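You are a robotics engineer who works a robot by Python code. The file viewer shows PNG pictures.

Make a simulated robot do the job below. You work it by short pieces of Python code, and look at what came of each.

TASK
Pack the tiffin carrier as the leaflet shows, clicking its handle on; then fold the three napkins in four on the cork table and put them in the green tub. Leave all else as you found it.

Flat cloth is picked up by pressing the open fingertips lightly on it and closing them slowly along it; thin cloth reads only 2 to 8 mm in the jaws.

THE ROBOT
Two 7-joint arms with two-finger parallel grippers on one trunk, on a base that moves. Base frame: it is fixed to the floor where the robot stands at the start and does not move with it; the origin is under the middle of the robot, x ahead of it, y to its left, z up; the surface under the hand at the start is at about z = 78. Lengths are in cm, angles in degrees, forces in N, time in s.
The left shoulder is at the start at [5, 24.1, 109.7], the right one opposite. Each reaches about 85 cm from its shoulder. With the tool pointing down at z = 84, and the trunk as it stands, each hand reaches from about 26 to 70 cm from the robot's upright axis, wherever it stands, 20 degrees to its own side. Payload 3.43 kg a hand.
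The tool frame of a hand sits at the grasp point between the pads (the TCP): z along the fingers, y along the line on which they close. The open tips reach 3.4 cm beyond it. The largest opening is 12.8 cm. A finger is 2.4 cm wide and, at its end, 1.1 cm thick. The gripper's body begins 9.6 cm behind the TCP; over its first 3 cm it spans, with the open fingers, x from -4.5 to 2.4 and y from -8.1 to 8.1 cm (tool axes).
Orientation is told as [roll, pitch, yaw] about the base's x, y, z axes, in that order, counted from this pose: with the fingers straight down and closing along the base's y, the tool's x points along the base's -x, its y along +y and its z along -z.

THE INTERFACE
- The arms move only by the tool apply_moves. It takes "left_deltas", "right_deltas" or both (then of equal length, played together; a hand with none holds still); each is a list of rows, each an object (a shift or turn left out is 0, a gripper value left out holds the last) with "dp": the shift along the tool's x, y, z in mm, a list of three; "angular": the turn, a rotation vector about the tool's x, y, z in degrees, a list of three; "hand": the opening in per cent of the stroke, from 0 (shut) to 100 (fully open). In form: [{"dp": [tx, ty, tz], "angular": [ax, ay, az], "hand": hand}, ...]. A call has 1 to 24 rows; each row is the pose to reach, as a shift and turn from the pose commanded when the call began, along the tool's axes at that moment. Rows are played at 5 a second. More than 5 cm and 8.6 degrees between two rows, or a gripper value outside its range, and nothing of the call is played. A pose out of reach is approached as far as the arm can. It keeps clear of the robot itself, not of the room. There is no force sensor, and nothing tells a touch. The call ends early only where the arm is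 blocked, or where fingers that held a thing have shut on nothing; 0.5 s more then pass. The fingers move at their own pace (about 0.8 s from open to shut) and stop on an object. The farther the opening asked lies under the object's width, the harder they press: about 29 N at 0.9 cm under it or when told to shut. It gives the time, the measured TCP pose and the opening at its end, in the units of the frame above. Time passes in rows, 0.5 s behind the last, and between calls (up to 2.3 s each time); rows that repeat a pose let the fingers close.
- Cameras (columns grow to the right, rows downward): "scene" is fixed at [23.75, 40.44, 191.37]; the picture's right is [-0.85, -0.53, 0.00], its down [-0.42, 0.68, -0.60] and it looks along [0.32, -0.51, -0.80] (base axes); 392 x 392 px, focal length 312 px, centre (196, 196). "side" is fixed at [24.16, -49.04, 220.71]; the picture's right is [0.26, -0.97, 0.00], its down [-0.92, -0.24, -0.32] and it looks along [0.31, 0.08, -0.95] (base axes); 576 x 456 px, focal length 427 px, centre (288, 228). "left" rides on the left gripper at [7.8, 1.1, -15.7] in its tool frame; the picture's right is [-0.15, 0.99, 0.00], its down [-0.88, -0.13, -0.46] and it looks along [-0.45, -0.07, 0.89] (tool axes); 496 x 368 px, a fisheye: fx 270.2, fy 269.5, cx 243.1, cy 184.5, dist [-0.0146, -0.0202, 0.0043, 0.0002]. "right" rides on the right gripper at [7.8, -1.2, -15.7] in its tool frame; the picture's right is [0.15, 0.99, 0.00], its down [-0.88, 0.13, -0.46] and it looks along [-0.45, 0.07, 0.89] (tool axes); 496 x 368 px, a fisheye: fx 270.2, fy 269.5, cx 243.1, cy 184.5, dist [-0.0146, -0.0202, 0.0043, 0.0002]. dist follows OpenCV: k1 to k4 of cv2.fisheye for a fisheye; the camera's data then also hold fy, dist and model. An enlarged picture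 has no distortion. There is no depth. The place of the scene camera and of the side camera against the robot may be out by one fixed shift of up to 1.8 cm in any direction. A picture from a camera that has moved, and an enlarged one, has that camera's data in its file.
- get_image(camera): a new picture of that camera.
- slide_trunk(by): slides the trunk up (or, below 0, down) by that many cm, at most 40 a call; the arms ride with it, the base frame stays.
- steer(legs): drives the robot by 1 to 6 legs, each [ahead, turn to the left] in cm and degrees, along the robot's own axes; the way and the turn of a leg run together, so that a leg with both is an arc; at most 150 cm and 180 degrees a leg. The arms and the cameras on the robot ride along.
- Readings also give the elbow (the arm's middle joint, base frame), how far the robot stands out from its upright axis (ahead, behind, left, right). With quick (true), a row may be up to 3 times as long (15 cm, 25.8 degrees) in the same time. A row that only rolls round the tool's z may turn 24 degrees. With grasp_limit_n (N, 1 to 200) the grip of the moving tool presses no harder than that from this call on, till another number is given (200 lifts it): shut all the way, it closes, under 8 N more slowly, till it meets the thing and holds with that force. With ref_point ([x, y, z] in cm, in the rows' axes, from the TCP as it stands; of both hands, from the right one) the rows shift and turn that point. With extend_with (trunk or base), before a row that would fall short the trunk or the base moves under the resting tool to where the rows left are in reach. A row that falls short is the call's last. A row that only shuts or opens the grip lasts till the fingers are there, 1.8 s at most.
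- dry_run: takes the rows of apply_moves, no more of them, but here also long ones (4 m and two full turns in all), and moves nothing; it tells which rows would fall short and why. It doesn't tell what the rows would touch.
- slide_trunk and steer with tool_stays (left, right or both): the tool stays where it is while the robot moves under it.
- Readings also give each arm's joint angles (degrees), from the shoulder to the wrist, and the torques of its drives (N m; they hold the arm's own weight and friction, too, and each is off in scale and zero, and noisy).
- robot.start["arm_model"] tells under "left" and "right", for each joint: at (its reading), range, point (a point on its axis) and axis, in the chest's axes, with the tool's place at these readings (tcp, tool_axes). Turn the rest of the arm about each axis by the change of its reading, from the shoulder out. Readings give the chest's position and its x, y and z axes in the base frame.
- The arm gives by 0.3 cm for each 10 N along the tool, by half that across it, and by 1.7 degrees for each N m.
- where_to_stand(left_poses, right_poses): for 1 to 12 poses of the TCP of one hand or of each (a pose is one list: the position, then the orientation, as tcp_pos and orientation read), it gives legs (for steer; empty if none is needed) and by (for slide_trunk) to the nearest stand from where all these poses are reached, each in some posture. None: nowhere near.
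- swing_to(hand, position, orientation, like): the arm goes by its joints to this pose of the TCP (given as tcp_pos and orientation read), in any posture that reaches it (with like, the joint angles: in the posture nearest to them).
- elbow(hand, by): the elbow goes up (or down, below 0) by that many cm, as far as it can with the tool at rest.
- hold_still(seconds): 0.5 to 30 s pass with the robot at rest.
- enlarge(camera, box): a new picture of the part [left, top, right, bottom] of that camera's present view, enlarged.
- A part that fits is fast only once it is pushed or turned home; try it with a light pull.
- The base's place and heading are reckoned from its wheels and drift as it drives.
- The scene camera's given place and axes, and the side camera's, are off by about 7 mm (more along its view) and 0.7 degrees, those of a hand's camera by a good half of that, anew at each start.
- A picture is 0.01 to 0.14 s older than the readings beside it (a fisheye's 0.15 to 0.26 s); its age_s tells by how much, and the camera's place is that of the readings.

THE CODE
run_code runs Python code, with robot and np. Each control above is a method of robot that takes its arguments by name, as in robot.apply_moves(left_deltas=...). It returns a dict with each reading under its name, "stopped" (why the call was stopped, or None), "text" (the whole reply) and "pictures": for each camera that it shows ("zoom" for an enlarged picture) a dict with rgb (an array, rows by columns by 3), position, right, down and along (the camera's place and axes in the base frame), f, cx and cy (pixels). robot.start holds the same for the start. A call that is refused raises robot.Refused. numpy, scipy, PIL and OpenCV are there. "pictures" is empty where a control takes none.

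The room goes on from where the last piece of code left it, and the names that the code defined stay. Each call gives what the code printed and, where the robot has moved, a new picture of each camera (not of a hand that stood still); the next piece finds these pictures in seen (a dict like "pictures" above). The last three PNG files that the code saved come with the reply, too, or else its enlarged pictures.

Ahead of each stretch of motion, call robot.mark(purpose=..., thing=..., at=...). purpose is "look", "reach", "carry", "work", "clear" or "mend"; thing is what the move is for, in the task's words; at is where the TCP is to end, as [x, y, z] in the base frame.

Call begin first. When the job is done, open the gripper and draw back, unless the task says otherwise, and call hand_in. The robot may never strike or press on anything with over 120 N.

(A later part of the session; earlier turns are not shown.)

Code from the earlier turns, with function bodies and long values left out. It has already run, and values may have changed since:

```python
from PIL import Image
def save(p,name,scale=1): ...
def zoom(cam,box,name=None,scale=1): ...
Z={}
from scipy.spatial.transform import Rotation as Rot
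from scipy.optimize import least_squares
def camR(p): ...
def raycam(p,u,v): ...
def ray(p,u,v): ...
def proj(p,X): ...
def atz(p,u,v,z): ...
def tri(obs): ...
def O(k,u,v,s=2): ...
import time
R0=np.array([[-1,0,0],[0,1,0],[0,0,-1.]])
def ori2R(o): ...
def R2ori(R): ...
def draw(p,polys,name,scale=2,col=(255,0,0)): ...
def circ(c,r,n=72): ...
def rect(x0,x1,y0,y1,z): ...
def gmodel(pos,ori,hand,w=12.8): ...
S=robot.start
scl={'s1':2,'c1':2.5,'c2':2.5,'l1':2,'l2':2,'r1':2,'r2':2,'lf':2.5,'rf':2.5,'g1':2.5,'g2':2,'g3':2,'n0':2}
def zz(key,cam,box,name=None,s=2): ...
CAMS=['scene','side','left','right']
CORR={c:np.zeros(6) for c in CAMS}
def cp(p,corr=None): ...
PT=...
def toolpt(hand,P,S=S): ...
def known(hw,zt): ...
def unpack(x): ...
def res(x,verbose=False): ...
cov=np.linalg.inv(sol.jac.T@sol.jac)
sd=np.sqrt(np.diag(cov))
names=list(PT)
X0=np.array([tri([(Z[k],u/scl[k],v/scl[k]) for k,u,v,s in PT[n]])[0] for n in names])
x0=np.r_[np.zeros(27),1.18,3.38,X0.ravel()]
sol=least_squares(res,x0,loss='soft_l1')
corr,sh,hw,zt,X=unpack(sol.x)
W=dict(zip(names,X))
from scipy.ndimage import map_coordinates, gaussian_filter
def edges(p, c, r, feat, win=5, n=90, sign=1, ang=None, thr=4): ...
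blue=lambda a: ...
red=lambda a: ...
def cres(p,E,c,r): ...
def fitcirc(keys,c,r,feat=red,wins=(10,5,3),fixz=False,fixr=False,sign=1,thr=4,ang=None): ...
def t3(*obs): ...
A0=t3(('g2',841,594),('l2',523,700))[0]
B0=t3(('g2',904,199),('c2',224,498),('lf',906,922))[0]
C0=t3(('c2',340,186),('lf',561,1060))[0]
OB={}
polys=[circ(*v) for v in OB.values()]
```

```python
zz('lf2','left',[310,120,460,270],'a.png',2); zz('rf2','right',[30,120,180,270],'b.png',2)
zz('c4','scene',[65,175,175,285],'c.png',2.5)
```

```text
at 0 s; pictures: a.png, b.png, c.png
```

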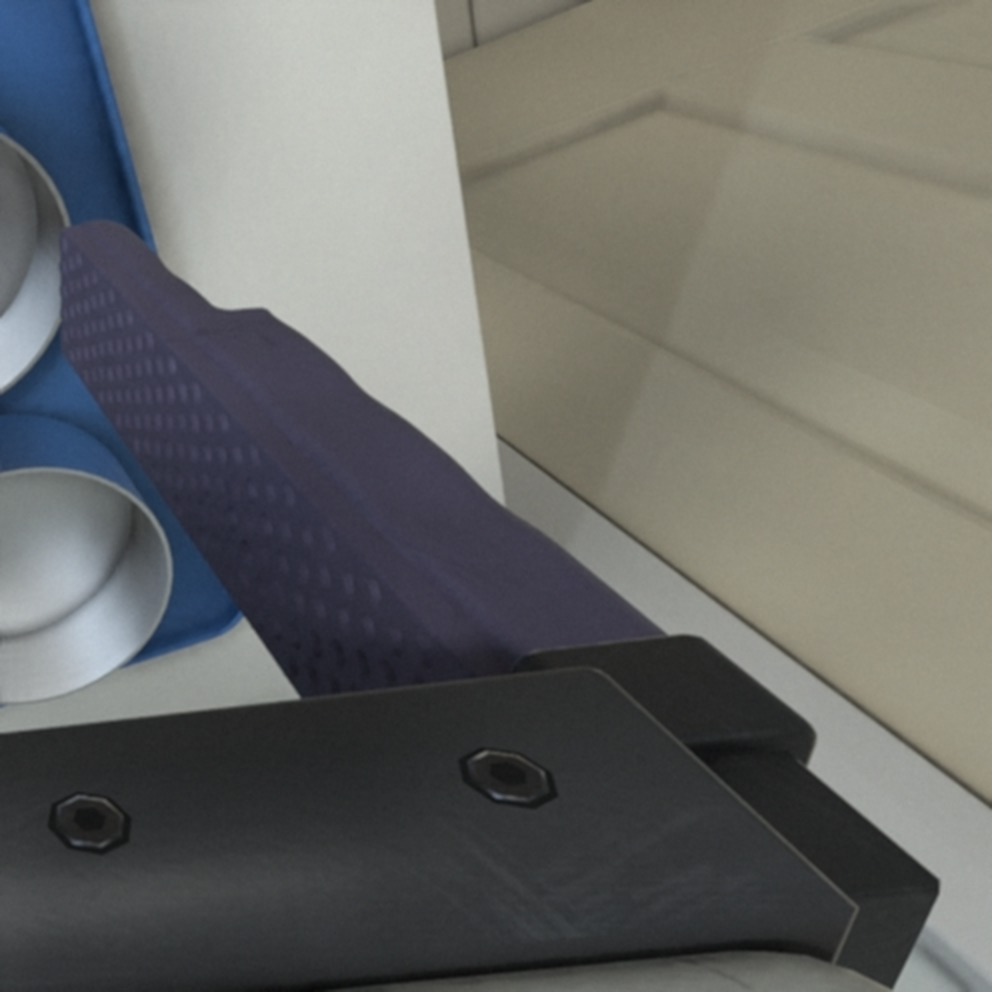

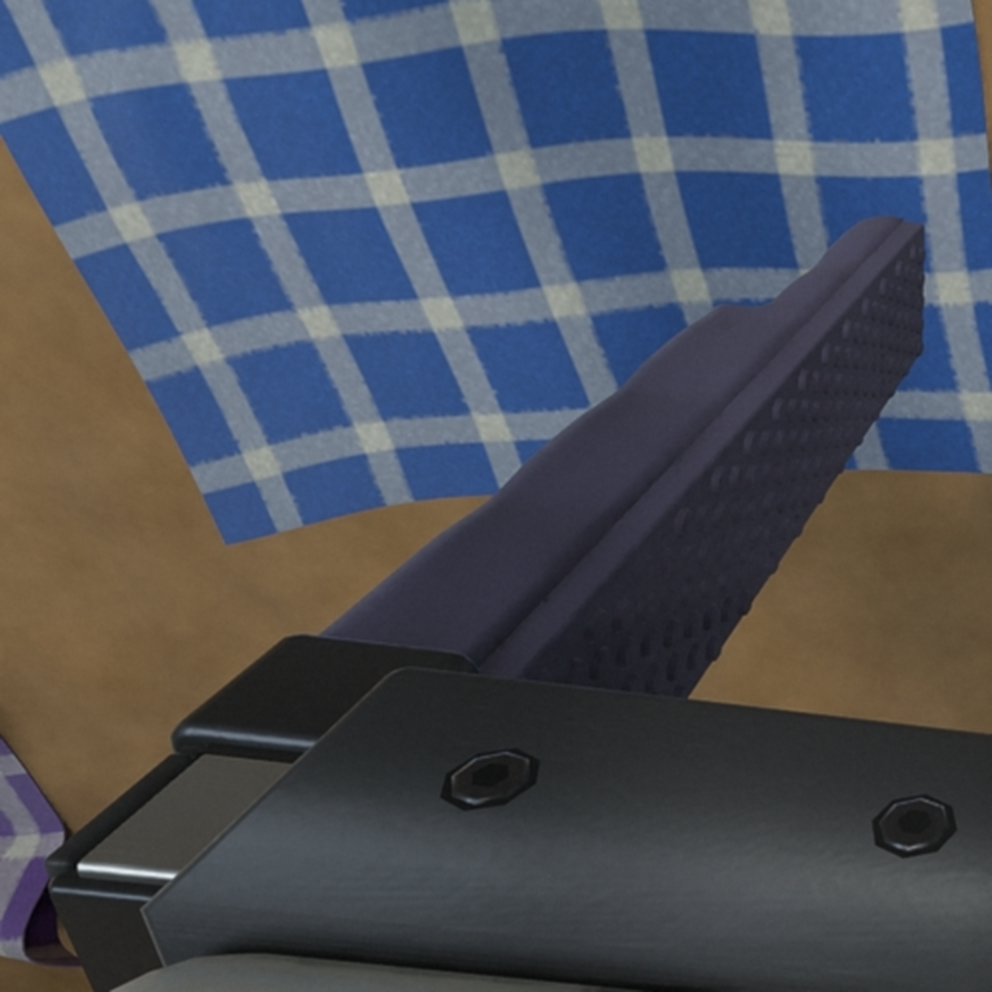

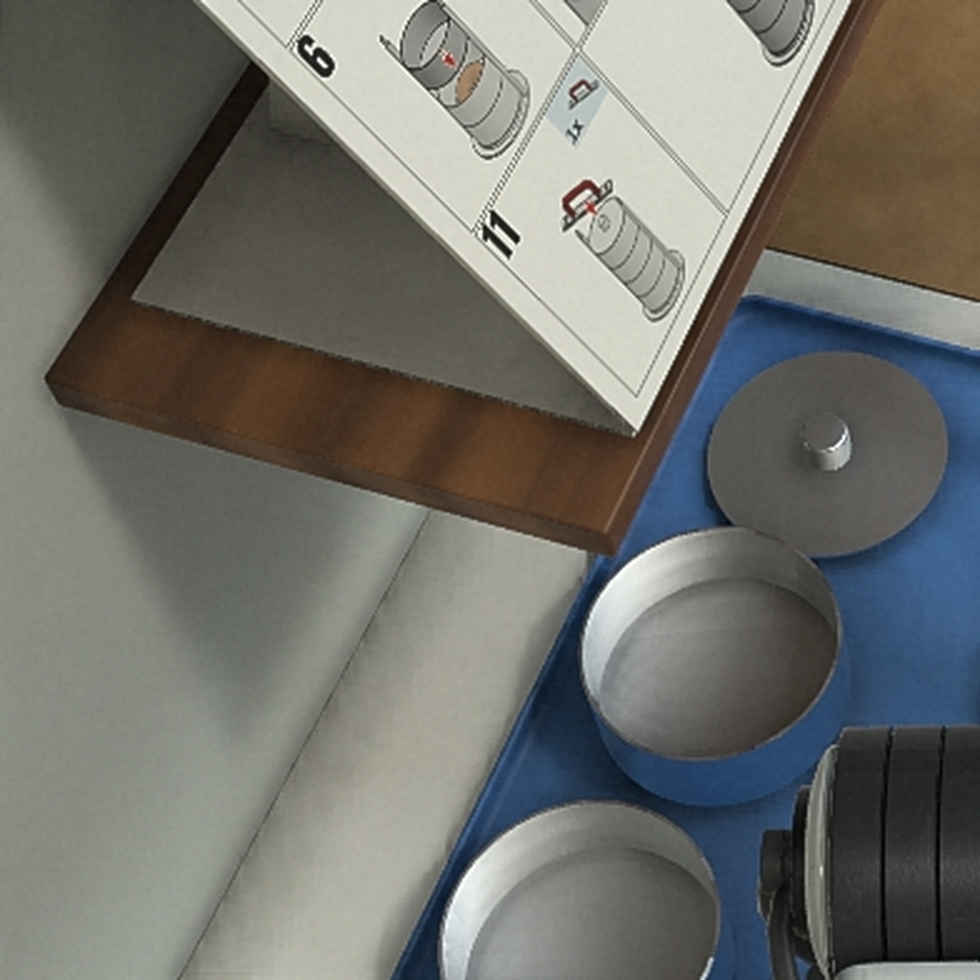

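```python
def to_tool_plane(k,u,v,hand,xp,S=S):
    o,d=ray(cp(Z[k]),u/scl[k],v/scl[k]); R=ori2R(S[hand+'_orientation']); o=R.T@(o-S[hand+'_tcp_pos']); d=R.T@d
    return o+d*(xp-o[0])/d[0]
for xp in (1.2,1.4):
  print('x',xp)
  for u,v in [(61,229),(105,220),(130,230),(160,262),(218,308),(265,308),(330,356),(380,402),(450,455),(510,512),(560,550),(665,634),(698,636),(812,735),(938,885)]:
    print((u,v),to_tool_plane('lf2',u,v,'left',xp))
UV=np.array([[np.cos(np.radians(15)),np.sin(np.radians(15)),0],[-np.sin(np.radians(15)),np.cos(np.radians(15)),0],[0,0,1]])
def uv(P): return np.array(P)@UV.T
def xy(P): return np.array(P)@UV
P=t3(('c4',607,533),('s3',277,14.5)) ; 
P=tri([(cp(Z['c4']),607/2.5,533/2.5),(cp(Z['s3']),277,14.5)]); print('shelf top',P,uv(P[0]))
P=tri([(cp(Z['c4']),612/2.5,555/2.5),(cp(Z['s3']),291,32)]); print('shelf bot',P,uv(P[0]))
for k,v in OB.items(): print(k,uv(v[0]))
for z in (78.2,79.0,79.4):
    print(z,'tray rim side',uv(atz(cp(Z['s5']),480/2,785/2,z)),uv(atz(cp(Z['s5']),480/2,800/2,z)),'right',uv(atz(cp(Z['r2']),600/2,72/2,z)),uv(atz(cp(Z['r2']),600/2,52/2,z)))
yc=[t3(('s5',396,178),('r2',755,848),('c1',381,470))[0],t3(('s5',575,127),('r2',553,917),('c1',384,354))[0],t3(('s5',606,291),('r2',517,741),('c1',500,356))[0],t3(('s5',434,337),('r2',729,664),('c1',500,468))[0]]
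yc=np.array(yc); print(yc, yc.mean(0), np.linalg.norm(yc-np.roll(yc,1,0),axis=1)); d=yc[1]-yc[0]+yc[2]-yc[3]; print(np.degrees(np.arctan2(d[1],d[0])));d=yc[0]-yc[3]+yc[1]-yc[2]; print(np.degrees(np.arctan2(d[1],d[0])))
print(t3(('s5',627,316),('r2',476,716)), t3(('s5',456,364),('r2',672,641),('c1',499,487)))
```

```text
x 1.2
(61, 229) [1.2  6.35 3.19]
(105, 220) [1.2  7.13 3.33]
(130, 230) [1.2  7.32 2.67]
(160, 262) [1.2  7.25 1.08]
(218, 308) [ 1.2   7.33 -0.89]
(265, 308) [ 1.2   7.87 -1.09]
(330, 356) [ 1.2   7.93 -2.73]
(380, 402) [ 1.2   7.87 -3.99]
(450, 455) [ 1.2   7.91 -5.24]
(510, 512) [ 1.2   7.83 -6.32]
(560, 550) [ 1.2   7.86 -6.97]
(665, 634) [ 1.2   7.88 -8.16]
(698, 636) [ 1.2   8.07 -8.22]
(812, 735) [ 1.2   8.01 -9.31]
(938, 885) [  1.2    7.7  -10.54]
x 1.4
(61, 229) [1.4  6.19 2.62]
(105, 220) [1.4  6.94 2.75]
(130, 230) [1.4  7.14 2.11]
(160, 262) [1.4  7.06 0.57]
(218, 308) [ 1.4   7.15 -1.33]
(265, 308) [ 1.4   7.66 -1.53]
(330, 356) [ 1.4   7.73 -3.12]
(380, 402) [ 1.4   7.66 -4.34]
(450, 455) [ 1.4   7.71 -5.55]
(510, 512) [ 1.4   7.63 -6.6 ]
(560, 550) [ 1.4   7.66 -7.23]
(665, 634) [ 1.4   7.67 -8.38]
(698, 636) [ 1.4   7.86 -8.44]
(812, 735) [ 1.4  7.8 -9.5]
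(938, 885) [  1.4    7.51 -10.68]
shelf top (array([ 63.42,  11.92, 109.87]), array([0., 0.])) [ 64.34  -4.9  109.87]
shelf bot (array([ 63.46,  11.89, 108.21]), array([0.1, 0.1])) [ 64.37  -4.94 108.21]
A [53.19 13.82 83.25]
B [67.29 13.93 83.13]
C [68.29 -0.61 83.17]
D [ 68.25 -14.16  83.18]
base [47.75 -5.67 78.5 ]
idli [ 44.27 -18.22  79.99]
vada [ 44.3  -27.71  79.35]
green [ 55.45 -27.1   81.04]
lid [ 68.38 -26.87  78.87]
78.2 tray rim side [ 38.73 -18.23  78.2 ] [ 38.31 -18.26  78.2 ] right [ 38.51 -19.68  78.2 ] [ 38.16 -19.72  78.2 ]
79.0 tray rim side [ 38.57 -18.43  79.  ] [ 38.15 -18.46  79.  ] right [ 38.59 -20.03  79.  ] [ 38.25 -20.07  79.  ]
79.4 tray rim side [ 38.49 -18.53  79.4 ] [ 38.07 -18.56  79.4 ] right [ 38.63 -20.2   79.4 ] [ 38.29 -20.24  79.4 ]
[[57.5  -0.02 80.37]
 [60.16 -4.53 80.77]
 [55.78 -7.08 80.95]
 [53.23 -2.73 80.57]] [56.66 -3.59 80.66] [5.06 5.25 5.07 5.06]
-59.52706444349107
31.29439545082594
(array([55.84, -7.11, 78.41]), array([0.01, 0.01])) (array([53.26, -2.86, 78.24]), array([0.04, 0.04, 0.07]))
at 0 s; pictures: none, as the robot has not moved
```

```python
from scipy.spatial.transform import Slerp
ST={'last':robot.start}
CMD={h:[np.array(S[h+'_tcp_pos'],float),ori2R(S[h+'_orientation'])] for h in('left','right')}
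HAND={'left':100.,'right':100.}
def Rz(a): return Rot.from_euler('z',a,degrees=True).as_matrix()
def Rdown(yaw,tilt=0,roll=0):
    # tilt>0: wrist leans toward the tool's +x (camera side); about the closing axis
    return Rz(yaw)@Rot.from_euler('x',roll,degrees=True).as_matrix()@Rot.from_euler('y',-tilt,degrees=True).as_matrix()@R0
def pct(w): return float(np.clip(w/12.8*100,0,100))
def plan(h,wps,n=None,smooth=0.6,start=None):
    # wps: dicts p,R,w(opening cm),v(cm/row). Returns list of (p,R,hand)
    p,R=(start[:2] if start else CMD[h]); g=start[2] if start else HAND[h]
    P=[np.array(p,float)];Rs=[R];G=[g];T=[0.]
    for w in wps:
        p2=np.array(w.get('p',P[-1]),float);R2=w.get('R',Rs[-1]);g2=pct(w['w']) if 'w' in w else G[-1]
        ang=np.degrees(Rot.from_matrix(Rs[-1].T@R2).magnitude())
        t=max(np.linalg.norm(p2-P[-1])/w.get('v',4.2),ang/w.get('a',7.8),w.get('t',0.05))
        P.append(p2);Rs.append(R2);G.append(g2);T.append(T[-1]+t)
    T=np.array(T);P=np.array(P);sl=Slerp(T,Rot.from_matrix(Rs))
    N=int(np.ceil(T[-1]-1e-6)); N=max(N,1) if n is None else max(n,N)
    out=[]
    for t in np.linspace(0,T[-1],N+1)[1:]:
        d=min(smooth,t,T[-1]-t); ts=np.clip(t+np.linspace(-d,d,7),0,T[-1])
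        out.append((np.array([np.interp(ts,T,P[:,i]).mean() for i in range(3)]),sl(ts).mean().as_matrix(),float(np.interp(t,T,G))))
    return out
def rows(h,path,base=None):
    p,R=CMD[h] if base is None else base
    return [{'dp':[float(x) for x in R.T@(q-p)*10],'angular':[float(x) for x in Rot.from_matrix(R.T@Q).as_rotvec(degrees=True)],'hand':float(np.clip(g,0,100))} for q,Q,g in path]
def meas(h,r=None):
    r=r or ST['last']; return np.array(r[h+'_tcp_pos'],float),ori2R(r[h+'_orientation'])
def show(r,hs=('left','right')):
    print('t',r.get('clock'),'stopped:',r.get('stopped'),'chest',r.get('chest position'))
    for h in hs:
        p,R=meas(h,r)
        print(h,r[h+'_tcp_pos'],r[h+'_orientation'],'w',r[h+'_width'],'err',p-CMD[h][0],np.round(Rot.from_matrix(R@CMD[h][1].T).as_rotvec(degrees=True),1),'\n   q',r[h+'_joint angles'],'tq',r[h+'_joint torques'],'elb',r[h+'_elbow'])
def play(paths,quiet=False,**kw):
    N=max(len(v) for v in paths.values())
    paths={h:v+[v[-1]]*(N-len(v)) for h,v in paths.items()}
    k=int(np.ceil(N/24)); cuts=np.linspace(0,N,k+1).round().astype(int)
    for a,b in zip(cuts[:-1],cuts[1:]):
        r=robot.apply_moves(**{h+'_deltas':rows(h,v[a:b]) for h,v in paths.items()},**kw)
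        ST['last']=r
        for h,v in paths.items(): CMD[h]=[v[b-1][0].copy(),v[b-1][1].copy()]; HAND[h]=v[b-1][2]
        if r['stopped']:
            print('STOPPED',r['text']); show(r,paths)
            for h in paths: CMD[h]=list(meas(h,r))
            raise RuntimeError('stopped')
    if not quiet: show(r,paths)
    return r
def go(h,*wps,**kw):
    pk={k:kw.pop(k) for k in ('n','smooth') if k in kw}
    return play({h:plan(h,wps,**pk)},**kw)
def go2(L,Rr,stretch=True,**kw):
    a=plan('left',L);b=plan('right',Rr);n=max(len(a),len(b))
    if stretch: a=plan('left',L,n=n);b=plan('right',Rr,n=n)
    return play({'left':a,'right':b},**kw)
def grip(h,w,f=None,**kw):
    if f: kw['grasp_limit_n']=f
    hs=[h] if isinstance(h,str) else h
    return play({k:[(CMD[k][0],CMD[k][1],pct(w))] for k in hs},**kw)
def dry(**poses):
    r=robot.dry_run(**{h+'_deltas':rows(h,[(np.array(p,float),R,HAND[h]) for p,R in v]) for h,v in poses.items()}); print(r['text']); return r
def mark(purpose,thing,at): robot.mark(purpose=purpose,thing=thing,at=[round(float(x),1) for x in at])
FC=np.array([47.57,6.85,78.5])
A=OB['A'][0]; RL=Rdown(-100)
print(R2ori(RL),R2ori(Rdown(0,25)),Rdown(0,25))
r=dry(left=[([A[0],A[1],93],RL),([A[0],A[1],84.1],RL),([A[0],A[1],108.5],RL),([FC[0],FC[1],108.5],RL),([FC[0],FC[1],84.4],RL)])
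print(r.keys())
```

```text
[   0.    0. -100.] [  0. -25.   0.] [[-0.91  0.    0.42]
 [ 0.    1.    0.  ]
 [-0.42  0.   -0.91]]
every row is in reach
dict_keys(['stopped', 'text', 'every row is in reach', 'pictures'])
at 0 s; pictures: scene, side
```

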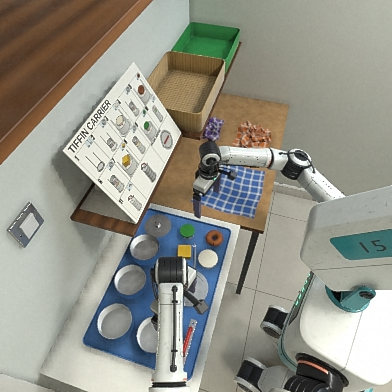

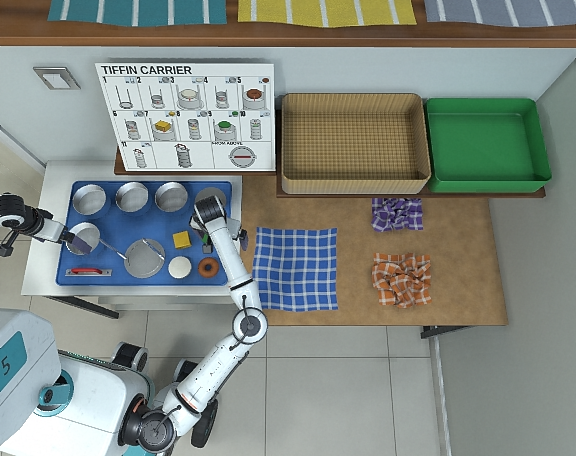

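```python
mark('reach','first tin',[A[0],A[1],84.1])
r=go('left',dict(p=[A[0],A[1],91.5],R=RL))
def snap(key,cam,box=None,name=None,s=2):
    if box is None:
        p=robot.get_image(camera=cam)['pictures'][cam]
        if name: save(p,name,s)
    else: p=zoom(cam,box,name,s)
    p['cam']=cam; p['rd']=ST['last']; Z[key]=p; scl[key]=s; return p
snap('lA','left',[130,60,370,260])
draw(cp(Z['lA']),[circ(*OB[k]) for k in OB]+gmodel(r['left_tcp_pos'],r['left_orientation'],'left')[:2],'a.png',2)
```

```text
t 3.1 stopped: None chest [-0.01, -0.01, 109.72]
left [47.85, 27.14, 91.5] [0.1, 0.2, -100.0] w 12.81 err [0.05 0.02 0.  ] [ 0.2 -0.1 -0. ] 
   q [105.0, 51.2, -100.6, 97.5, 99.2, -90.0, -54.6] tq [12.98, -0.72, 7.01, -1.41, -0.14, 0.03, 0.07] elb [25.3, 47.1, 114.8]
at 3 s; pictures: scene, left, side, a.png
```

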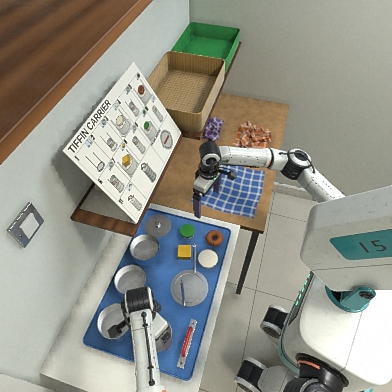

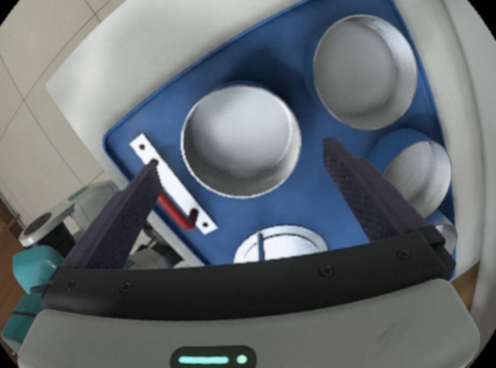

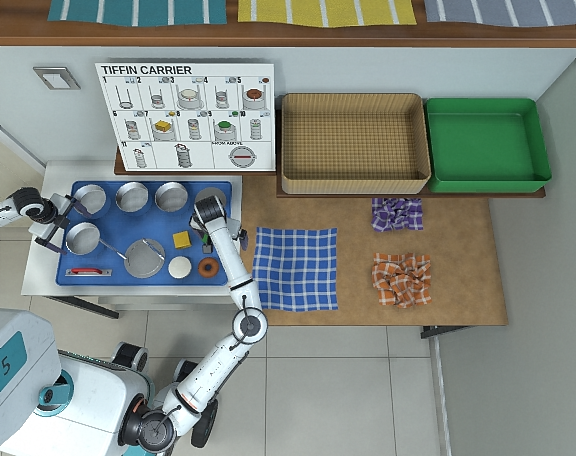

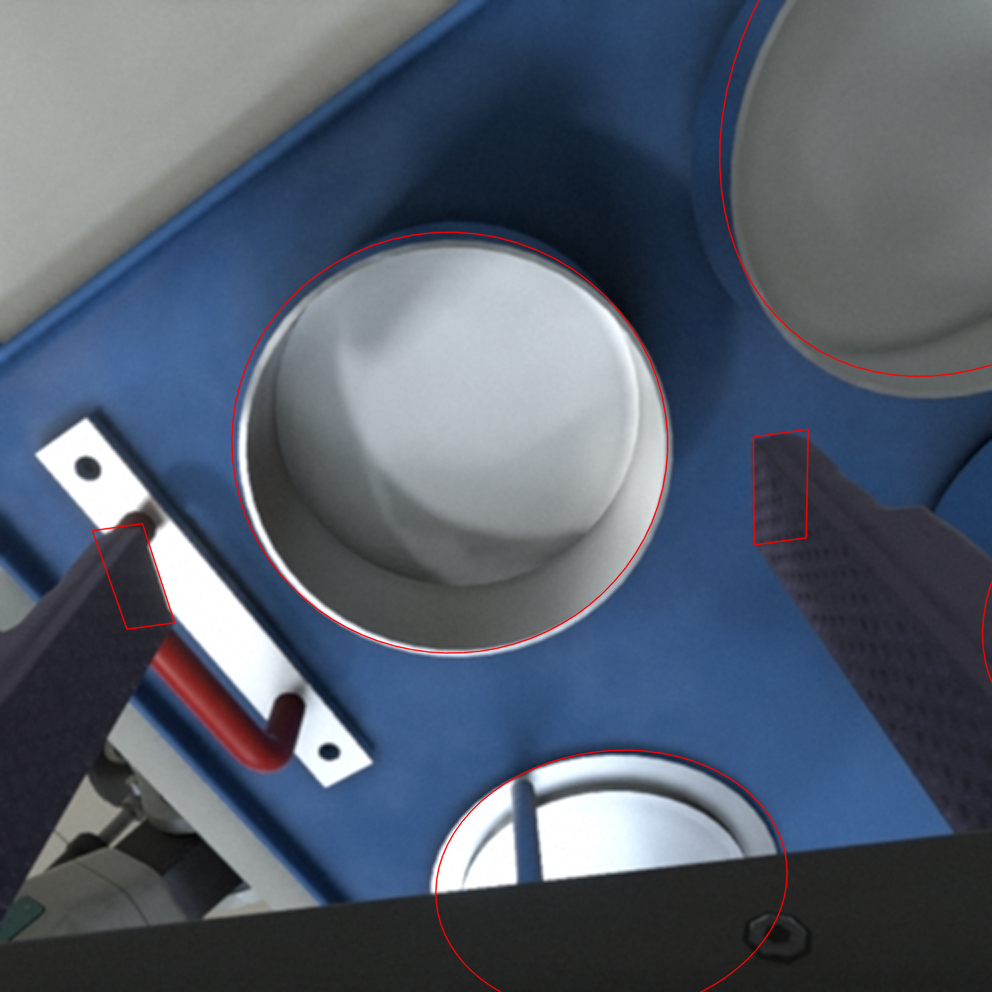

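```python
snap('lA2','left',[300,5,460,225],'a.png',2)
snap('c5','scene',[160,235,230,310],'b.png',2.5)
snap('c6','scene',[150,300,225,375],'c.png',2.5)
snap('s6','side',[55,205,150,280]);
```

```text
at 3 s; pictures: a.png, b.png, c.png
```

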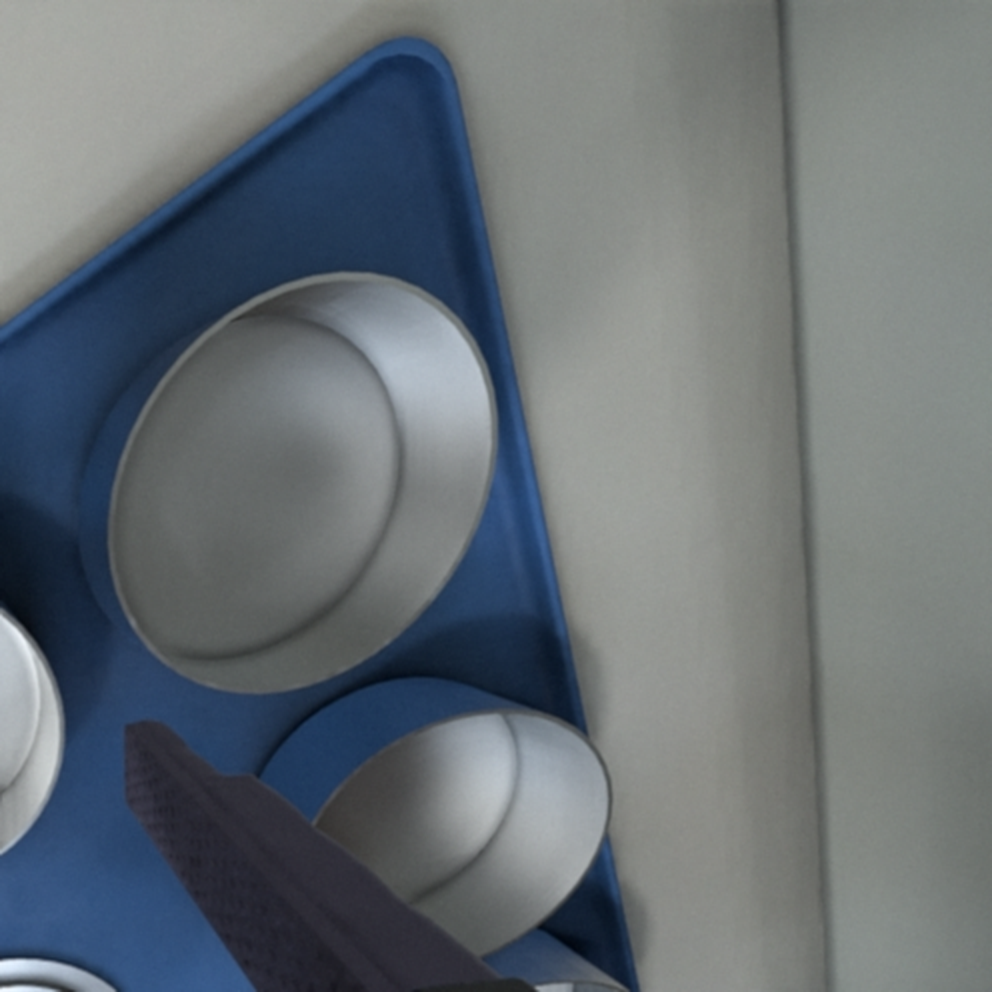

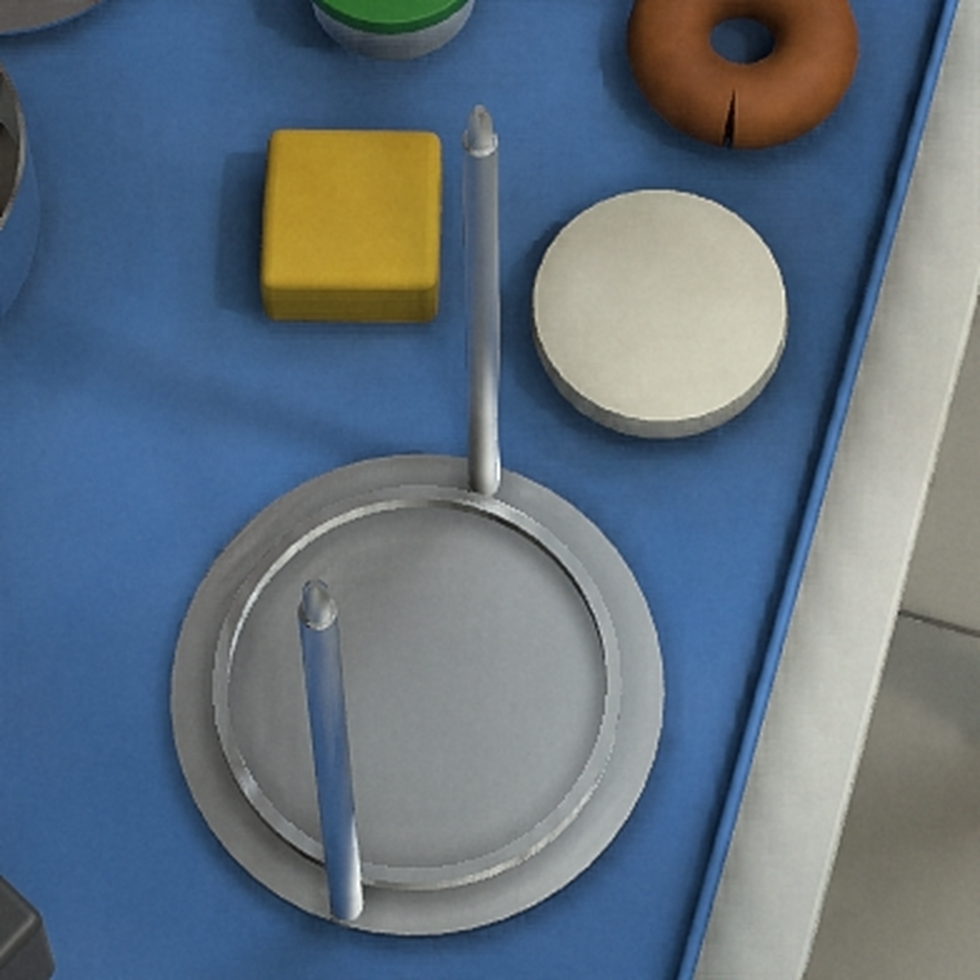

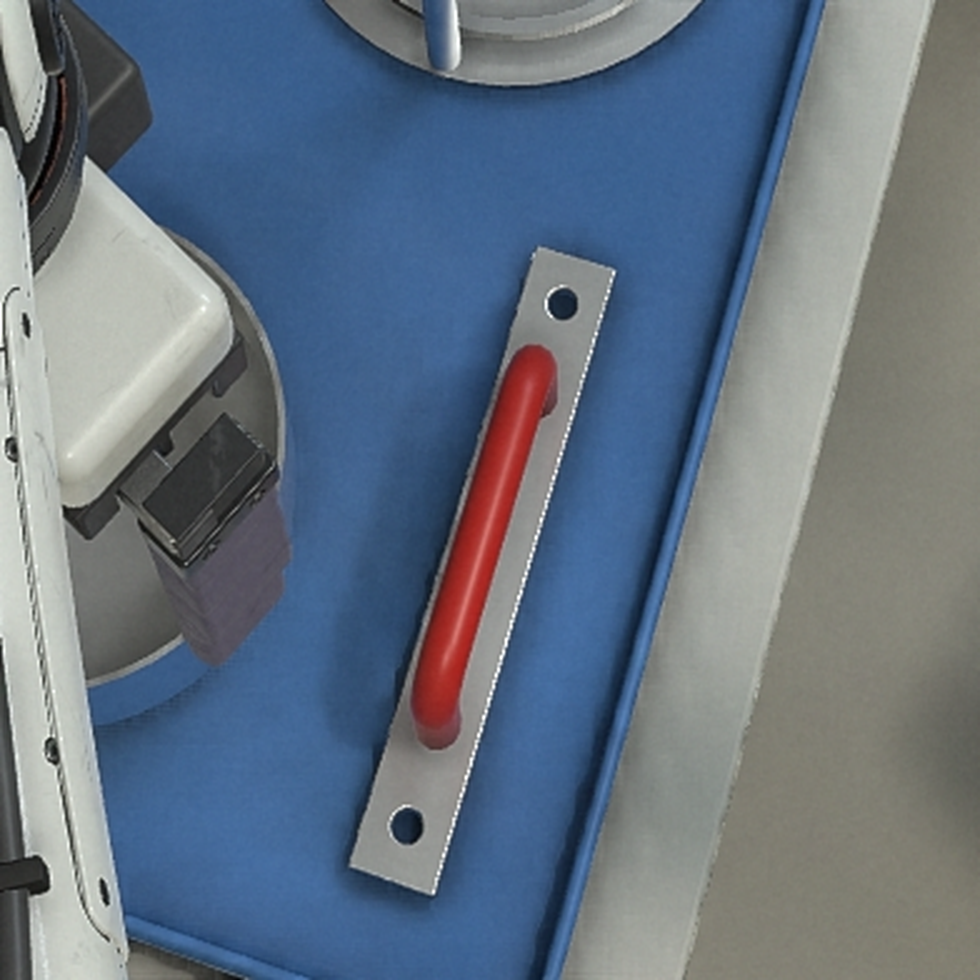

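```python
PT['holeR']+=[('lA',329,751,1),('c6',562,303,1)]; PT['holeL']+=[('lA',88,468,1),('c6',407,824,1)]
PT['hRn']+=[('lA',327,787,1.5),('c6',616,268,1.5)]; PT['hRf']+=[('lA',373,762,1.5),('c6',538,246,1.5)]
PT['hLn']+=[('lA',35,455,1.5),('c6',434,895,1.5)]; PT['hLf']+=[('lA',87,417,1.5),('c6',349,867,1.5)]
PT['tipR']+=[('c5',480,106,2)]; PT['tipL']+=[('c5',315,581,3)]; PT['shR']+=[('c5',480,141,2)]; PT['shL']+=[('c5',318,611,2)]
CI={} # name -> dict(c,r,obs=[(key,E)])
def addcirc(name,keys,feat=red,wins=(14,5,3),c=None,r=None,**kw):
    if name not in CI: CI[name]=dict(c=np.array(OB[name][0] if c is None else c,float),r=OB[name][1] if r is None else r,obs=[])
    for k in keys:
        c1,r1,Es=fitcirc([k],CI[name]['c'],CI[name]['r'],feat,wins,fixz=True,**kw); E=Es[0]
        e=cres(cp(Z[k]),E,c1,r1); E=E[np.abs(e)<max(0.03,3*np.median(np.abs(e)))]
        E=E[np.linspace(0,len(E)-1,min(len(E),24)).astype(int)]
        CI[name]['obs']=[o for o in CI[name]['obs'] if o[0]!=k]+[(k,np.array([raycam(Z[k],*e) for e in E]))]
addcirc('A',['s6','l2','c2','lA']); addcirc('B',['s3','lf','c2','lA2']); addcirc('C',['s3','lf','c2','lA2']); addcirc('D',['s4','c4'])
addcirc('base',['s1','l1','c5','r1'],wins=(5,3)); addcirc('idli',['s5','r2','c5'],feat=lambda a:-a[...,1],wins=(3,3)); addcirc('lid',['rf','c4','s4'],feat=blue,wins=(4,3))
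KN=[]  # extra known points (key,u,v,P,sigma)
def vid(k): return (Z[k]['cam'],)+tuple(np.round(Z[k]['position'],2))
def BA(verbose=True):
    global W,VC
    names=list(PT); cn=list(CI)
    keys=set(o[0] for n in names for o in PT[n])|set(o[0] for n in cn for o in CI[n]['obs'])
    views=sorted(set(vid(k) for k in keys if Z[k]['cam'] in('left','right')))
    for n in names:
        if n not in W: W[n]=t3(*[o[:3] for o in PT[n]])[0]
    x0=np.r_[np.concatenate([CORR[c] for c in CAMS]),np.zeros(3),1.16,3.37,np.concatenate([W[n] for n in names]),np.concatenate([np.r_[CI[n]['c'],CI[n]['r']] for n in cn]),np.zeros(6*len(views))]
    a=29+3*len(names); b=a+4*len(cn)
    def f(x,vb=False):
        corr={c:x[6*i:6*i+6] for i,c in enumerate(CAMS)}; sh=x[24:27]; hw,zt=x[27:29]; X=x[29:a].reshape(-1,3); C=x[a:b].reshape(-1,4); V=dict(zip(views,x[b:].reshape(-1,6)))
        Q={}; r=[]
        def q(k,noise=True):
            if (k,noise) not in Q:
                c=Z[k]['cam']; Q[k,noise]=cp(Z[k],{c:corr[c]+(V.get(vid(k),0) if noise else 0)})
            return Q[k,noise]
        for n,P in zip(names,X):
            for k,u,v,s in PT[n]:
                e=proj(q(k),P)[0]*scl[k]-[u,v]; r.append(e/s/1.2)
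                if vb and np.abs(e).max()>2.5*s: print(n,k,e)
        for k,u,v,P,s in known(hw,zt)+KN:
            e=proj(q(k,False),P)[0]*scl[k]-[u,v]; r.append(e/s/1.5)
            if vb and np.abs(e).max()>1.5*s: print('kn',k,e)
        for n,c in zip(cn,C):
            for k,D in CI[n]['obs']:
                p=q(k); o=p['position']; D2=D@camR(p).T; G=o+D2*((c[2]-o[2])/D2[:,2])[:,None]
                e=np.hypot(G[:,0]-c[0],G[:,1]-c[1])-c[3]; r.append(e/0.06)
                if vb and np.abs(e).mean()>0.03: print(n,k,round(e.mean(),3),round(e.std(),3))
        for c in ['scene','side']:
            R=camR(S['pictures'][c]); r+=[(corr[c][:3]-R.T@sh)/[.5,.5,.9],corr[c][3:]/.5]
        for c in ['left','right']: r+=[corr[c][:3]/[.25,.25,.4],corr[c][3:]/.3]
        for v in V.values(): r+=[v[:3]/.05,v[3:]/.08]
        r+=[sh/0.9,[(hw-1.18)/.05,(zt-3.38)/.05]]
        return np.concatenate(r)
    s=least_squares(f,x0,loss='soft_l1',max_nfev=25); x=s.x; f(x,verbose)
    for i,c in enumerate(CAMS): CORR[c]=x[6*i:6*i+6].copy(); print(c,CORR[c])
    W.update(zip(names,x[29:a].reshape(-1,3)))
    for n,c in zip(cn,x[a:b].reshape(-1,4)): CI[n]['c']=c[:3].copy();CI[n]['r']=c[3]; OB[n]=(c[:3].copy(),c[3]); print(n,c)
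    VC=dict(zip(views,x[b:].reshape(-1,6)))
    if verbose:
        for v in VC: print(v,VC[v])
    print(x[27:29],{n:W[n] for n in('tipL','tipR','shL','shR','holeL','holeR') if n in W})
t=time.time();BA();print(time.time()-t)
```

```text
['s6'] [47.8  27.12 83.25] 5.608 [(82, 0.002)]
['l2'] [47.81 27.11 83.25] 5.609 [(82, 0.001)]
['c2'] [47.74 27.22 83.25] 5.632 [(55, 0.028)]
['lA'] [47.9  26.92 83.25] 5.594 [(87, 0.007)]
['s3'] [61.37 30.87 83.13] 5.617 [(89, 0.0)]
['lf'] [61.45 30.82 83.13] 5.657 [(90, 0.011)]
['c2'] [61.41 30.9  83.13] 5.632 [(90, 0.001)]
['lA2'] [61.6  30.25 83.13] 5.679 [(89, 0.014)]
['s3'] [66.12 17.09 83.17] 5.614 [(88, 0.001)]
['lf'] [66.13 17.05 83.17] 5.627 [(59, 0.001)]
['c2'] [66.13 17.11 83.17] 5.608 [(90, 0.027)]
['lA2'] [65.98 16.27 83.17] 5.633 [(56, 0.023)]
['s4'] [69.63  4.02 83.18] 5.606 [(88, 0.012)]
['c4'] [69.63  4.01 83.18] 5.586 [(85, 0.024)]
['s1'] [47.59  6.86 78.5 ] 6.908 [(87, 0.0)]
['l1'] [47.58  6.9  78.5 ] 6.888 [(72, 0.006)]
['c5'] [47.6  6.9 78.5] 6.928 [(88, 0.002)]
['r1'] [47.61  6.9  78.5 ] 6.927 [(85, 0.001)]
['s5'] [47.46 -6.14 79.99] 3.704 [(88, 0.001)]
['r2'] [47.48 -6.13 79.99] 3.706 [(90, 0.0)]
['c5'] [47.49 -6.15 79.99] 3.719 [(89, 0.002)]
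['rf'] [72.98 -8.25 78.87] 5.597 [(90, 0.02)]
['c4'] [73.06 -8.24 78.87] 5.633 [(79, 0.028)]
['s4'] [72.99 -8.25 78.87] 5.608 [(56, 0.001)]
shR c1 [-0.13 -7.97]
kn lf [ 0.58 -4.83]
kn g2 [-6.41  1.84]
kn g2 [-7.95  1.18]
kn g2 [-7.5   0.14]
A c2 -0.012 0.044
C lA2 -0.028 0.03
scene [ 0.69  1.57  0.82  0.34 -0.43 -0.  ]
side [-0.07  1.37  1.98  0.42  0.22 -0.21]
left [ 0.11 -0.26  0.47 -0.13  0.38 -0.1 ]
right [-0.58 -0.16  0.28  0.03  0.2  -0.32]
A [47.83 26.97 83.38  5.6 ]
B [61.34 30.64 83.43  5.61]
C [66.04 16.92 83.42  5.58]
D [69.53  3.91 83.41  5.57]
base [47.64  6.78 78.67  6.89]
idli [47.52 -6.19 80.14  3.69]
lid [72.92 -8.29 79.11  5.59]
('left', np.float64(33.95), np.float64(22.21), np.float64(120.23)) [ 0.01  0.03  0.04 -0.   -0.26  0.05]
('left', np.float64(50.31), np.float64(34.51), np.float64(107.34)) [-0.04 -0.01 -0.11 -0.03  0.12 -1.15]
('right', np.float64(48.85), np.float64(-21.45), np.float64(111.51)) [-0.   -0.02 -0.01  0.01  0.02 -0.02]
[1.16 3.36] {'tipL': array([ 45.91,  12.79, 100.92]), 'tipR': array([ 49.23,   0.53, 100.94]), 'shL': array([45.96, 12.76, 99.18]), 'shR': array([49.23,  0.59, 99.22]), 'holeL': array([36.49, 28.92, 78.87]), 'holeR': array([39.79, 16.69, 78.87])}
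10.410534143447876
at 3 s; pictures: none, as the robot has not moved
```

```python
p=snap('lA3','left',[130,60,370,260])
for k in('lA','lA2','lA3'): print({a:b for a,b in Z[k].items() if a not in('rgb','rd')})
fitcirc(['lA3'],*OB['A'],wins=(14,5,3),fixz=True);fitcirc(['lA'],*OB['A'],wins=(14,5,3),fixz=True)
d=np.abs(Z['lA3']['rgb'].astype(int)-Z['lA']['rgb']); print(d.mean(),d.max()); Image.fromarray(np.clip(d*4,0,255).astype('uint8')).save('a.png')
print(ST['last']['text'])
for k,rd in(('lf',S),('lA',ST['last'])):
    p0,R=meas('left',rd); print(R.T@(Z[k]['position']-p0), (R.T@camR(Z[k])).round(4).tolist())
```

```text
{'position': array([ 50.31,  34.51, 107.34]), 'right': array([ 0.95, -0.32,  0.  ]), 'down': array([-0.28, -0.85,  0.45]), 'along': array([-0.14, -0.43, -0.89]), 'f': 473.2, 'cx': 230.9, 'cy': 303.6, 'age_s': 0.236, 'cam': 'left'}
{'position': array([ 50.31,  34.51, 107.34]), 'right': array([ 0.95, -0.32,  0.  ]), 'down': array([-0.28, -0.85,  0.45]), 'along': array([-0.14, -0.43, -0.89]), 'f': 352.2, 'cx': -46.1, 'cy': 424.6, 'age_s': 0.236, 'cam': 'left'}
{'position': array([ 50.31,  34.51, 107.34]), 'right': array([ 0.95, -0.32,  0.  ]), 'down': array([-0.28, -0.85,  0.45]), 'along': array([-0.14, -0.43, -0.89]), 'f': 473.2, 'cx': 230.9, 'cy': 303.6, 'age_s': 0.236, 'cam': 'left'}
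['lA3'] [47.91 26.94 83.38] 5.579 [(89, 0.004)]
['lA'] [47.9  26.94 83.38] 5.579 [(89, 0.004)]
6.774979405133541 23
clock: 3.1
left_tcp_pos: [47.85, 27.14, 91.5]
left_orientation: [0.1, 0.2, -100.0]
left_width: 12.81
left_joint angles: [105.0, 51.2, -100.6, 97.5, 99.2, -90.0, -54.6]
left_joint torques: [12.98, -0.72, 7.01, -1.41, -0.14, 0.03, 0.07]
left_elbow: [25.3, 47.1, 114.8]
right_tcp_pos: [56.61, -20.36, 95.9]
right_orientation: [0.0, 0.0, 0.0]
right_width: 12.81
right_joint angles: [94.8, 29.1, -79.3, 68.6, -90.8, 103.6, -140.2]
right_joint torques: [15.82, -1.26, 5.42, -0.02, -0.1, -0.01, -0.02]
right_elbow: [32.9, -37.5, 112.4]
left joints allow a turn about the tool's z of: [110.0, -230.0]
trunk travel left (down, up): [-26.9, 13.2]
robot x, y, heading: [-0.08, 0.08, 0.3]
stands out: [61.0, 28.0, 54.0, 44.0]
chest position: [-0.01, -0.01, 109.72]
chest axes: [[1.0, 0.0, 0.0001], [0.0, 1.0, 0.0001], [-0.0001, -0.0001, 1.0]]
[  7.72   1.13 -15.81] [[-0.1468, -0.8811, -0.4496], [0.9892, -0.1311, -0.066], [-0.0008, -0.4544, 0.8908]]
[  7.74   1.17 -15.81] [[-0.1479, -0.8804, -0.4505], [0.989, -0.1312, -0.0682], [0.0009, -0.4556, 0.8902]]
at 3 s; pictures: a.png
```

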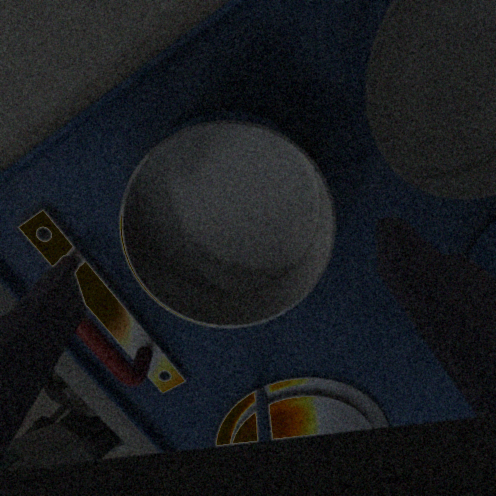

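```python
def rest(t=0.5):
    r=robot.hold_still(seconds=t); ST['last']=r; return r
r=rest(); show(r,['left'])
snap('lA','left',[130,60,370,260],'a.png'); snap('lA2','left',[300,5,460,225])
fitcirc(['lA'],*OB['A'],wins=(14,5,3),fixz=True);fitcirc(['lA2'],*OB['B'],wins=(14,5,3),fixz=True);
```

```text
t 3.6 stopped: None chest [0.0, -0.0, 109.72]
left [47.79, 27.12, 91.5] [0.0, 0.1, -100.0] w 12.81 err [-0.01  0.    0.  ] [ 0.1 -0.  -0. ] 
   q [105.0, 51.3, -100.5, 97.5, 99.3, -90.0, -54.6] tq [12.11, -0.68, 7.1, -2.15, -0.01, -0.07, 0.06] elb [25.3, 47.1, 114.8]
['lA'] [47.7  26.85 83.38] 5.605 [(88, 0.004)]
['lA2'] [61.18 30.57 83.43] 5.609 [(89, 0.001)]
at 4 s; pictures: scene, side, a.png
```

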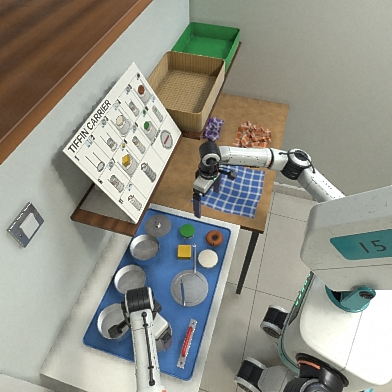

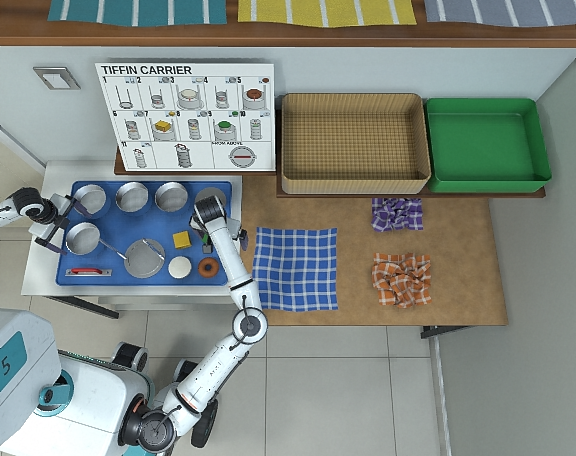

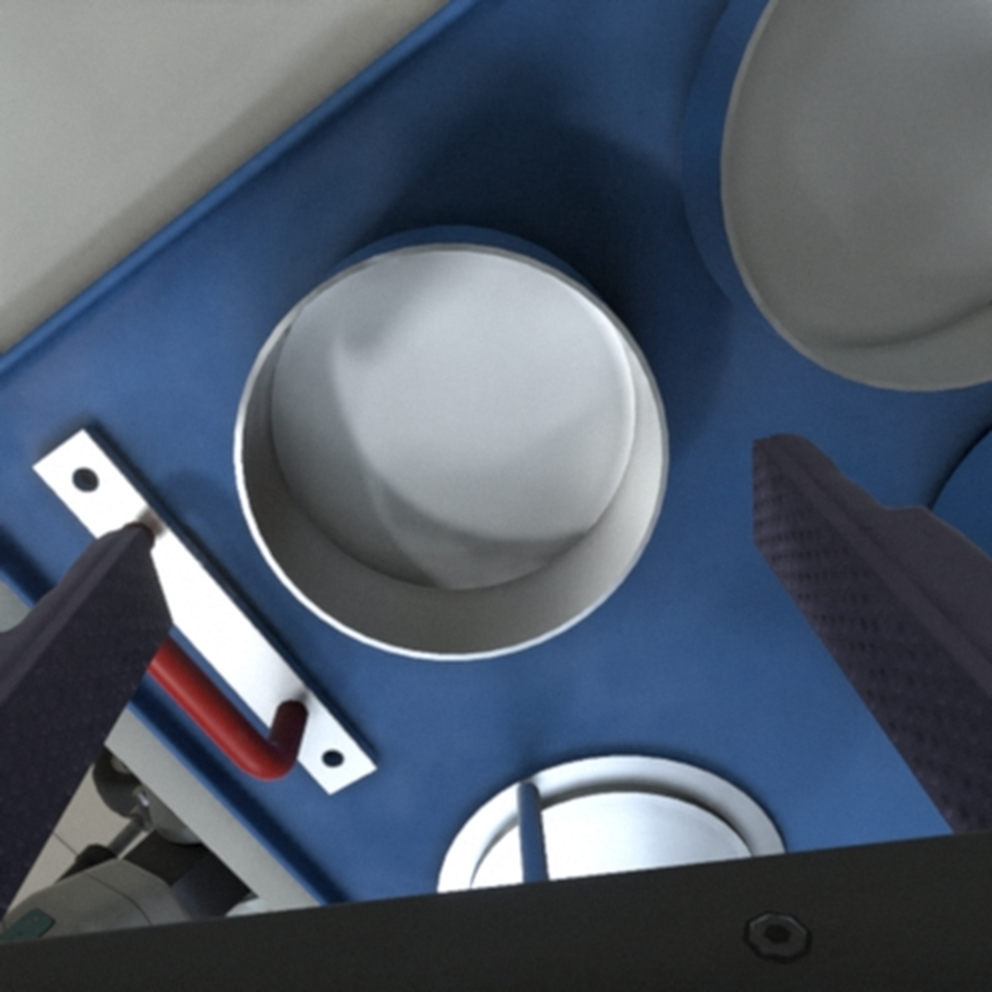

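```python
for n,(u,v) in dict(holeR=(332.5,758),holeL=(85,479),hRn=(331,794),hRf=(376,768),hLn=(32,467),hLf=(84,429)).items():
    PT[n]=[o if o[0]!='lA' else ('lA',u,v,o[3]) for o in PT[n]]
addcirc('A',['lA']);addcirc('B',['lA2']);addcirc('C',['lA2'])
BA()
```

```text
['lA'] [47.7  26.85 83.38] 5.605 [(88, 0.004)]
['lA2'] [61.18 30.57 83.43] 5.609 [(89, 0.001)]
['lA2'] [65.92 16.76 83.42] 5.594 [(60, 0.023)]
shR c1 [-0.13 -7.95]
kn lf [ 0.96 -3.91]
kn lf [ 3.3  -0.42]
kn g2 [-5.06  0.55]
kn g2 [-6.58  0.45]
kn g2 [-6.13 -0.57]
A c2 -0.011 0.045
C lA2 -0.027 0.041
scene [ 0.59  1.54  0.83  0.32 -0.38 -0.12]
side [-0.11  1.08  2.    0.31  0.21 -0.27]
left [ 0.2  -0.23  0.46  0.    0.16 -0.11]
right [-0.57 -0.13  0.26  0.12  0.21 -0.38]
A [47.74 26.96 83.42  5.59]
B [61.24 30.64 83.42  5.6 ]
C [65.95 16.94 83.43  5.58]
D [69.46  3.93 83.42  5.57]
base [47.57  6.77 78.73  6.88]
idli [47.46 -6.19 80.2   3.69]
lid [72.85 -8.26 79.13  5.58]
('left', np.float64(33.95), np.float64(22.21), np.float64(120.23)) [-0.02  0.02  0.01 -0.02 -0.13 -0.03]
('left', np.float64(50.28), np.float64(34.53), np.float64(107.32)) [-0.   -0.05 -0.05  0.03  0.07 -0.01]
('right', np.float64(48.85), np.float64(-21.45), np.float64(111.51)) [ 0.01 -0.02 -0.02  0.02  0.04 -0.02]
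[1.16 3.36] {'tipL': array([ 45.88,  12.81, 100.95]), 'tipR': array([ 49.2 ,   0.55, 100.98]), 'shL': array([45.92, 12.78, 99.21]), 'shR': array([49.2 ,  0.6 , 99.27]), 'holeL': array([36.4 , 28.89, 78.93]), 'holeR': array([39.71, 16.67, 78.93])}
at 4 s; pictures: none, as the robot has not moved
```

```python
def plan(h,wps,n=None,smooth=0.7,start=None,ease=(1.0,2.0)):
    p,R=(start[:2] if start else CMD[h]); g=start[2] if start else HAND[h]
    P=[np.array(p,float)];Rs=[R];G=[g];T=[0.]
    for w in wps:
        p2=np.array(w.get('p',P[-1]),float);R2=w.get('R',Rs[-1]);g2=pct(w['w']) if 'w' in w else G[-1]
        ang=np.degrees(Rot.from_matrix(Rs[-1].T@R2).magnitude())
        t=max(np.linalg.norm(p2-P[-1])/w.get('v',4.5),ang/w.get('a',8.0),w.get('t',0.05))
        P.append(p2);Rs.append(R2);G.append(g2);T.append(T[-1]+t)
    T=np.array(T);P=np.array(P);sl=Slerp(T,Rot.from_matrix(Rs))
    N=int(np.ceil(T[-1]+sum(ease)/2-1e-6)); N=max(N,1) if n is None else max(n,N)
    tt=np.linspace(0,N,N*40+1); vel=np.minimum(1,np.minimum((tt+1e-6)/max(ease[0],1e-6),(N-tt+1e-6)/max(ease[1],1e-6)))
    s=np.r_[0,np.cumsum((vel[1:]+vel[:-1])/2)]; s=s/s[-1]*T[-1]
    out=[]
    for t in np.clip(s[40::40],0,T[-1]):
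        d=min(smooth,t,T[-1]-t); ts=np.clip(t+np.linspace(-d,d,7),0,T[-1])
        out.append((np.array([np.interp(ts,T,P[:,i]).mean() for i in range(3)]),sl(ts).mean().as_matrix(),float(np.interp(t,T,G))))
    return out
A=OB['A'][0]; FC=np.array([47.56,6.73,78.7])
mark('reach','first tin',[A[0],A[1],84.3])
go('left',dict(p=[A[0],A[1],84.3],v=3),quiet=True)
r=grip('left',0,15)
```

```text
t 6.2 stopped: None chest [0.0, -0.0, 109.73]
left [47.77, 26.98, 84.34] [0.0, 0.1, -100.0] w 11.25 err [0.03 0.02 0.04] [ 0.1 -0.  -0. ] 
   q [98.4, 51.1, -104.5, 98.4, 94.0, -81.4, -53.6] tq [12.64, -0.46, 7.09, -1.35, -0.13, -0.09, 0.08] elb [25.8, 47.0, 112.3]
at 6 s; pictures: scene, left, side
```

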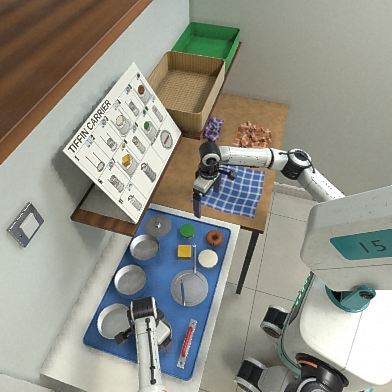

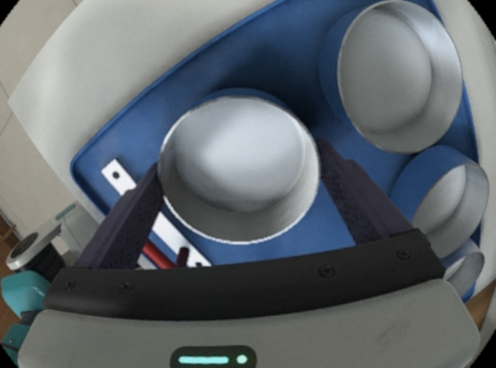

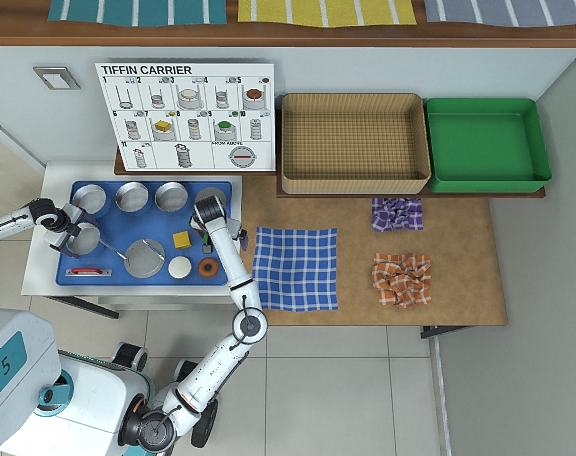

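```python
mark('carry','first tin',[FC[0],FC[1],84.7])
r=go('left',dict(p=[A[0],A[1],92]),dict(p=[A[0],23.5,104]),dict(p=[47.7,19.5,108.8]),dict(p=[FC[0],FC[1],108.4]))
r=rest(); show(r,['left'])
snap('lh','left',[130,50,370,270],'a.png',2)
snap('sh','side',[80,205,175,280],'b.png',2)
snap('ch','scene',[140,235,230,325],'c.png',2.5)
```

```text
t 8.8 stopped: None chest [0.01, -0.0, 109.77]
left [47.54, 6.63, 108.39] [0.0, 0.2, -99.9] w 11.25 err [-0.02 -0.1  -0.01] [ 0.2 -0.   0.1] 
   q [119.0, 16.2, -92.2, 74.1, 115.4, -103.2, -39.7] tq [13.81, 2.0, 6.64, -2.92, 0.0, 0.0, 0.05] elb [31.6, 30.9, 124.4]
t 9.3 stopped: None chest [0.01, -0.0, 109.77]
left [47.54, 6.66, 108.38] [0.0, 0.1, -99.9] w 11.25 err [-0.02 -0.07 -0.02] [ 0.1 -0.   0.1] 
   q [119.0, 16.3, -92.2, 74.1, 115.4, -103.1, -39.7] tq [14.26, 1.8, 6.28, -3.27, -0.03, -0.07, 0.02] elb [31.6, 30.9, 124.4]
at 9 s; pictures: scene, left, side, a.png, b.png, c.png
```

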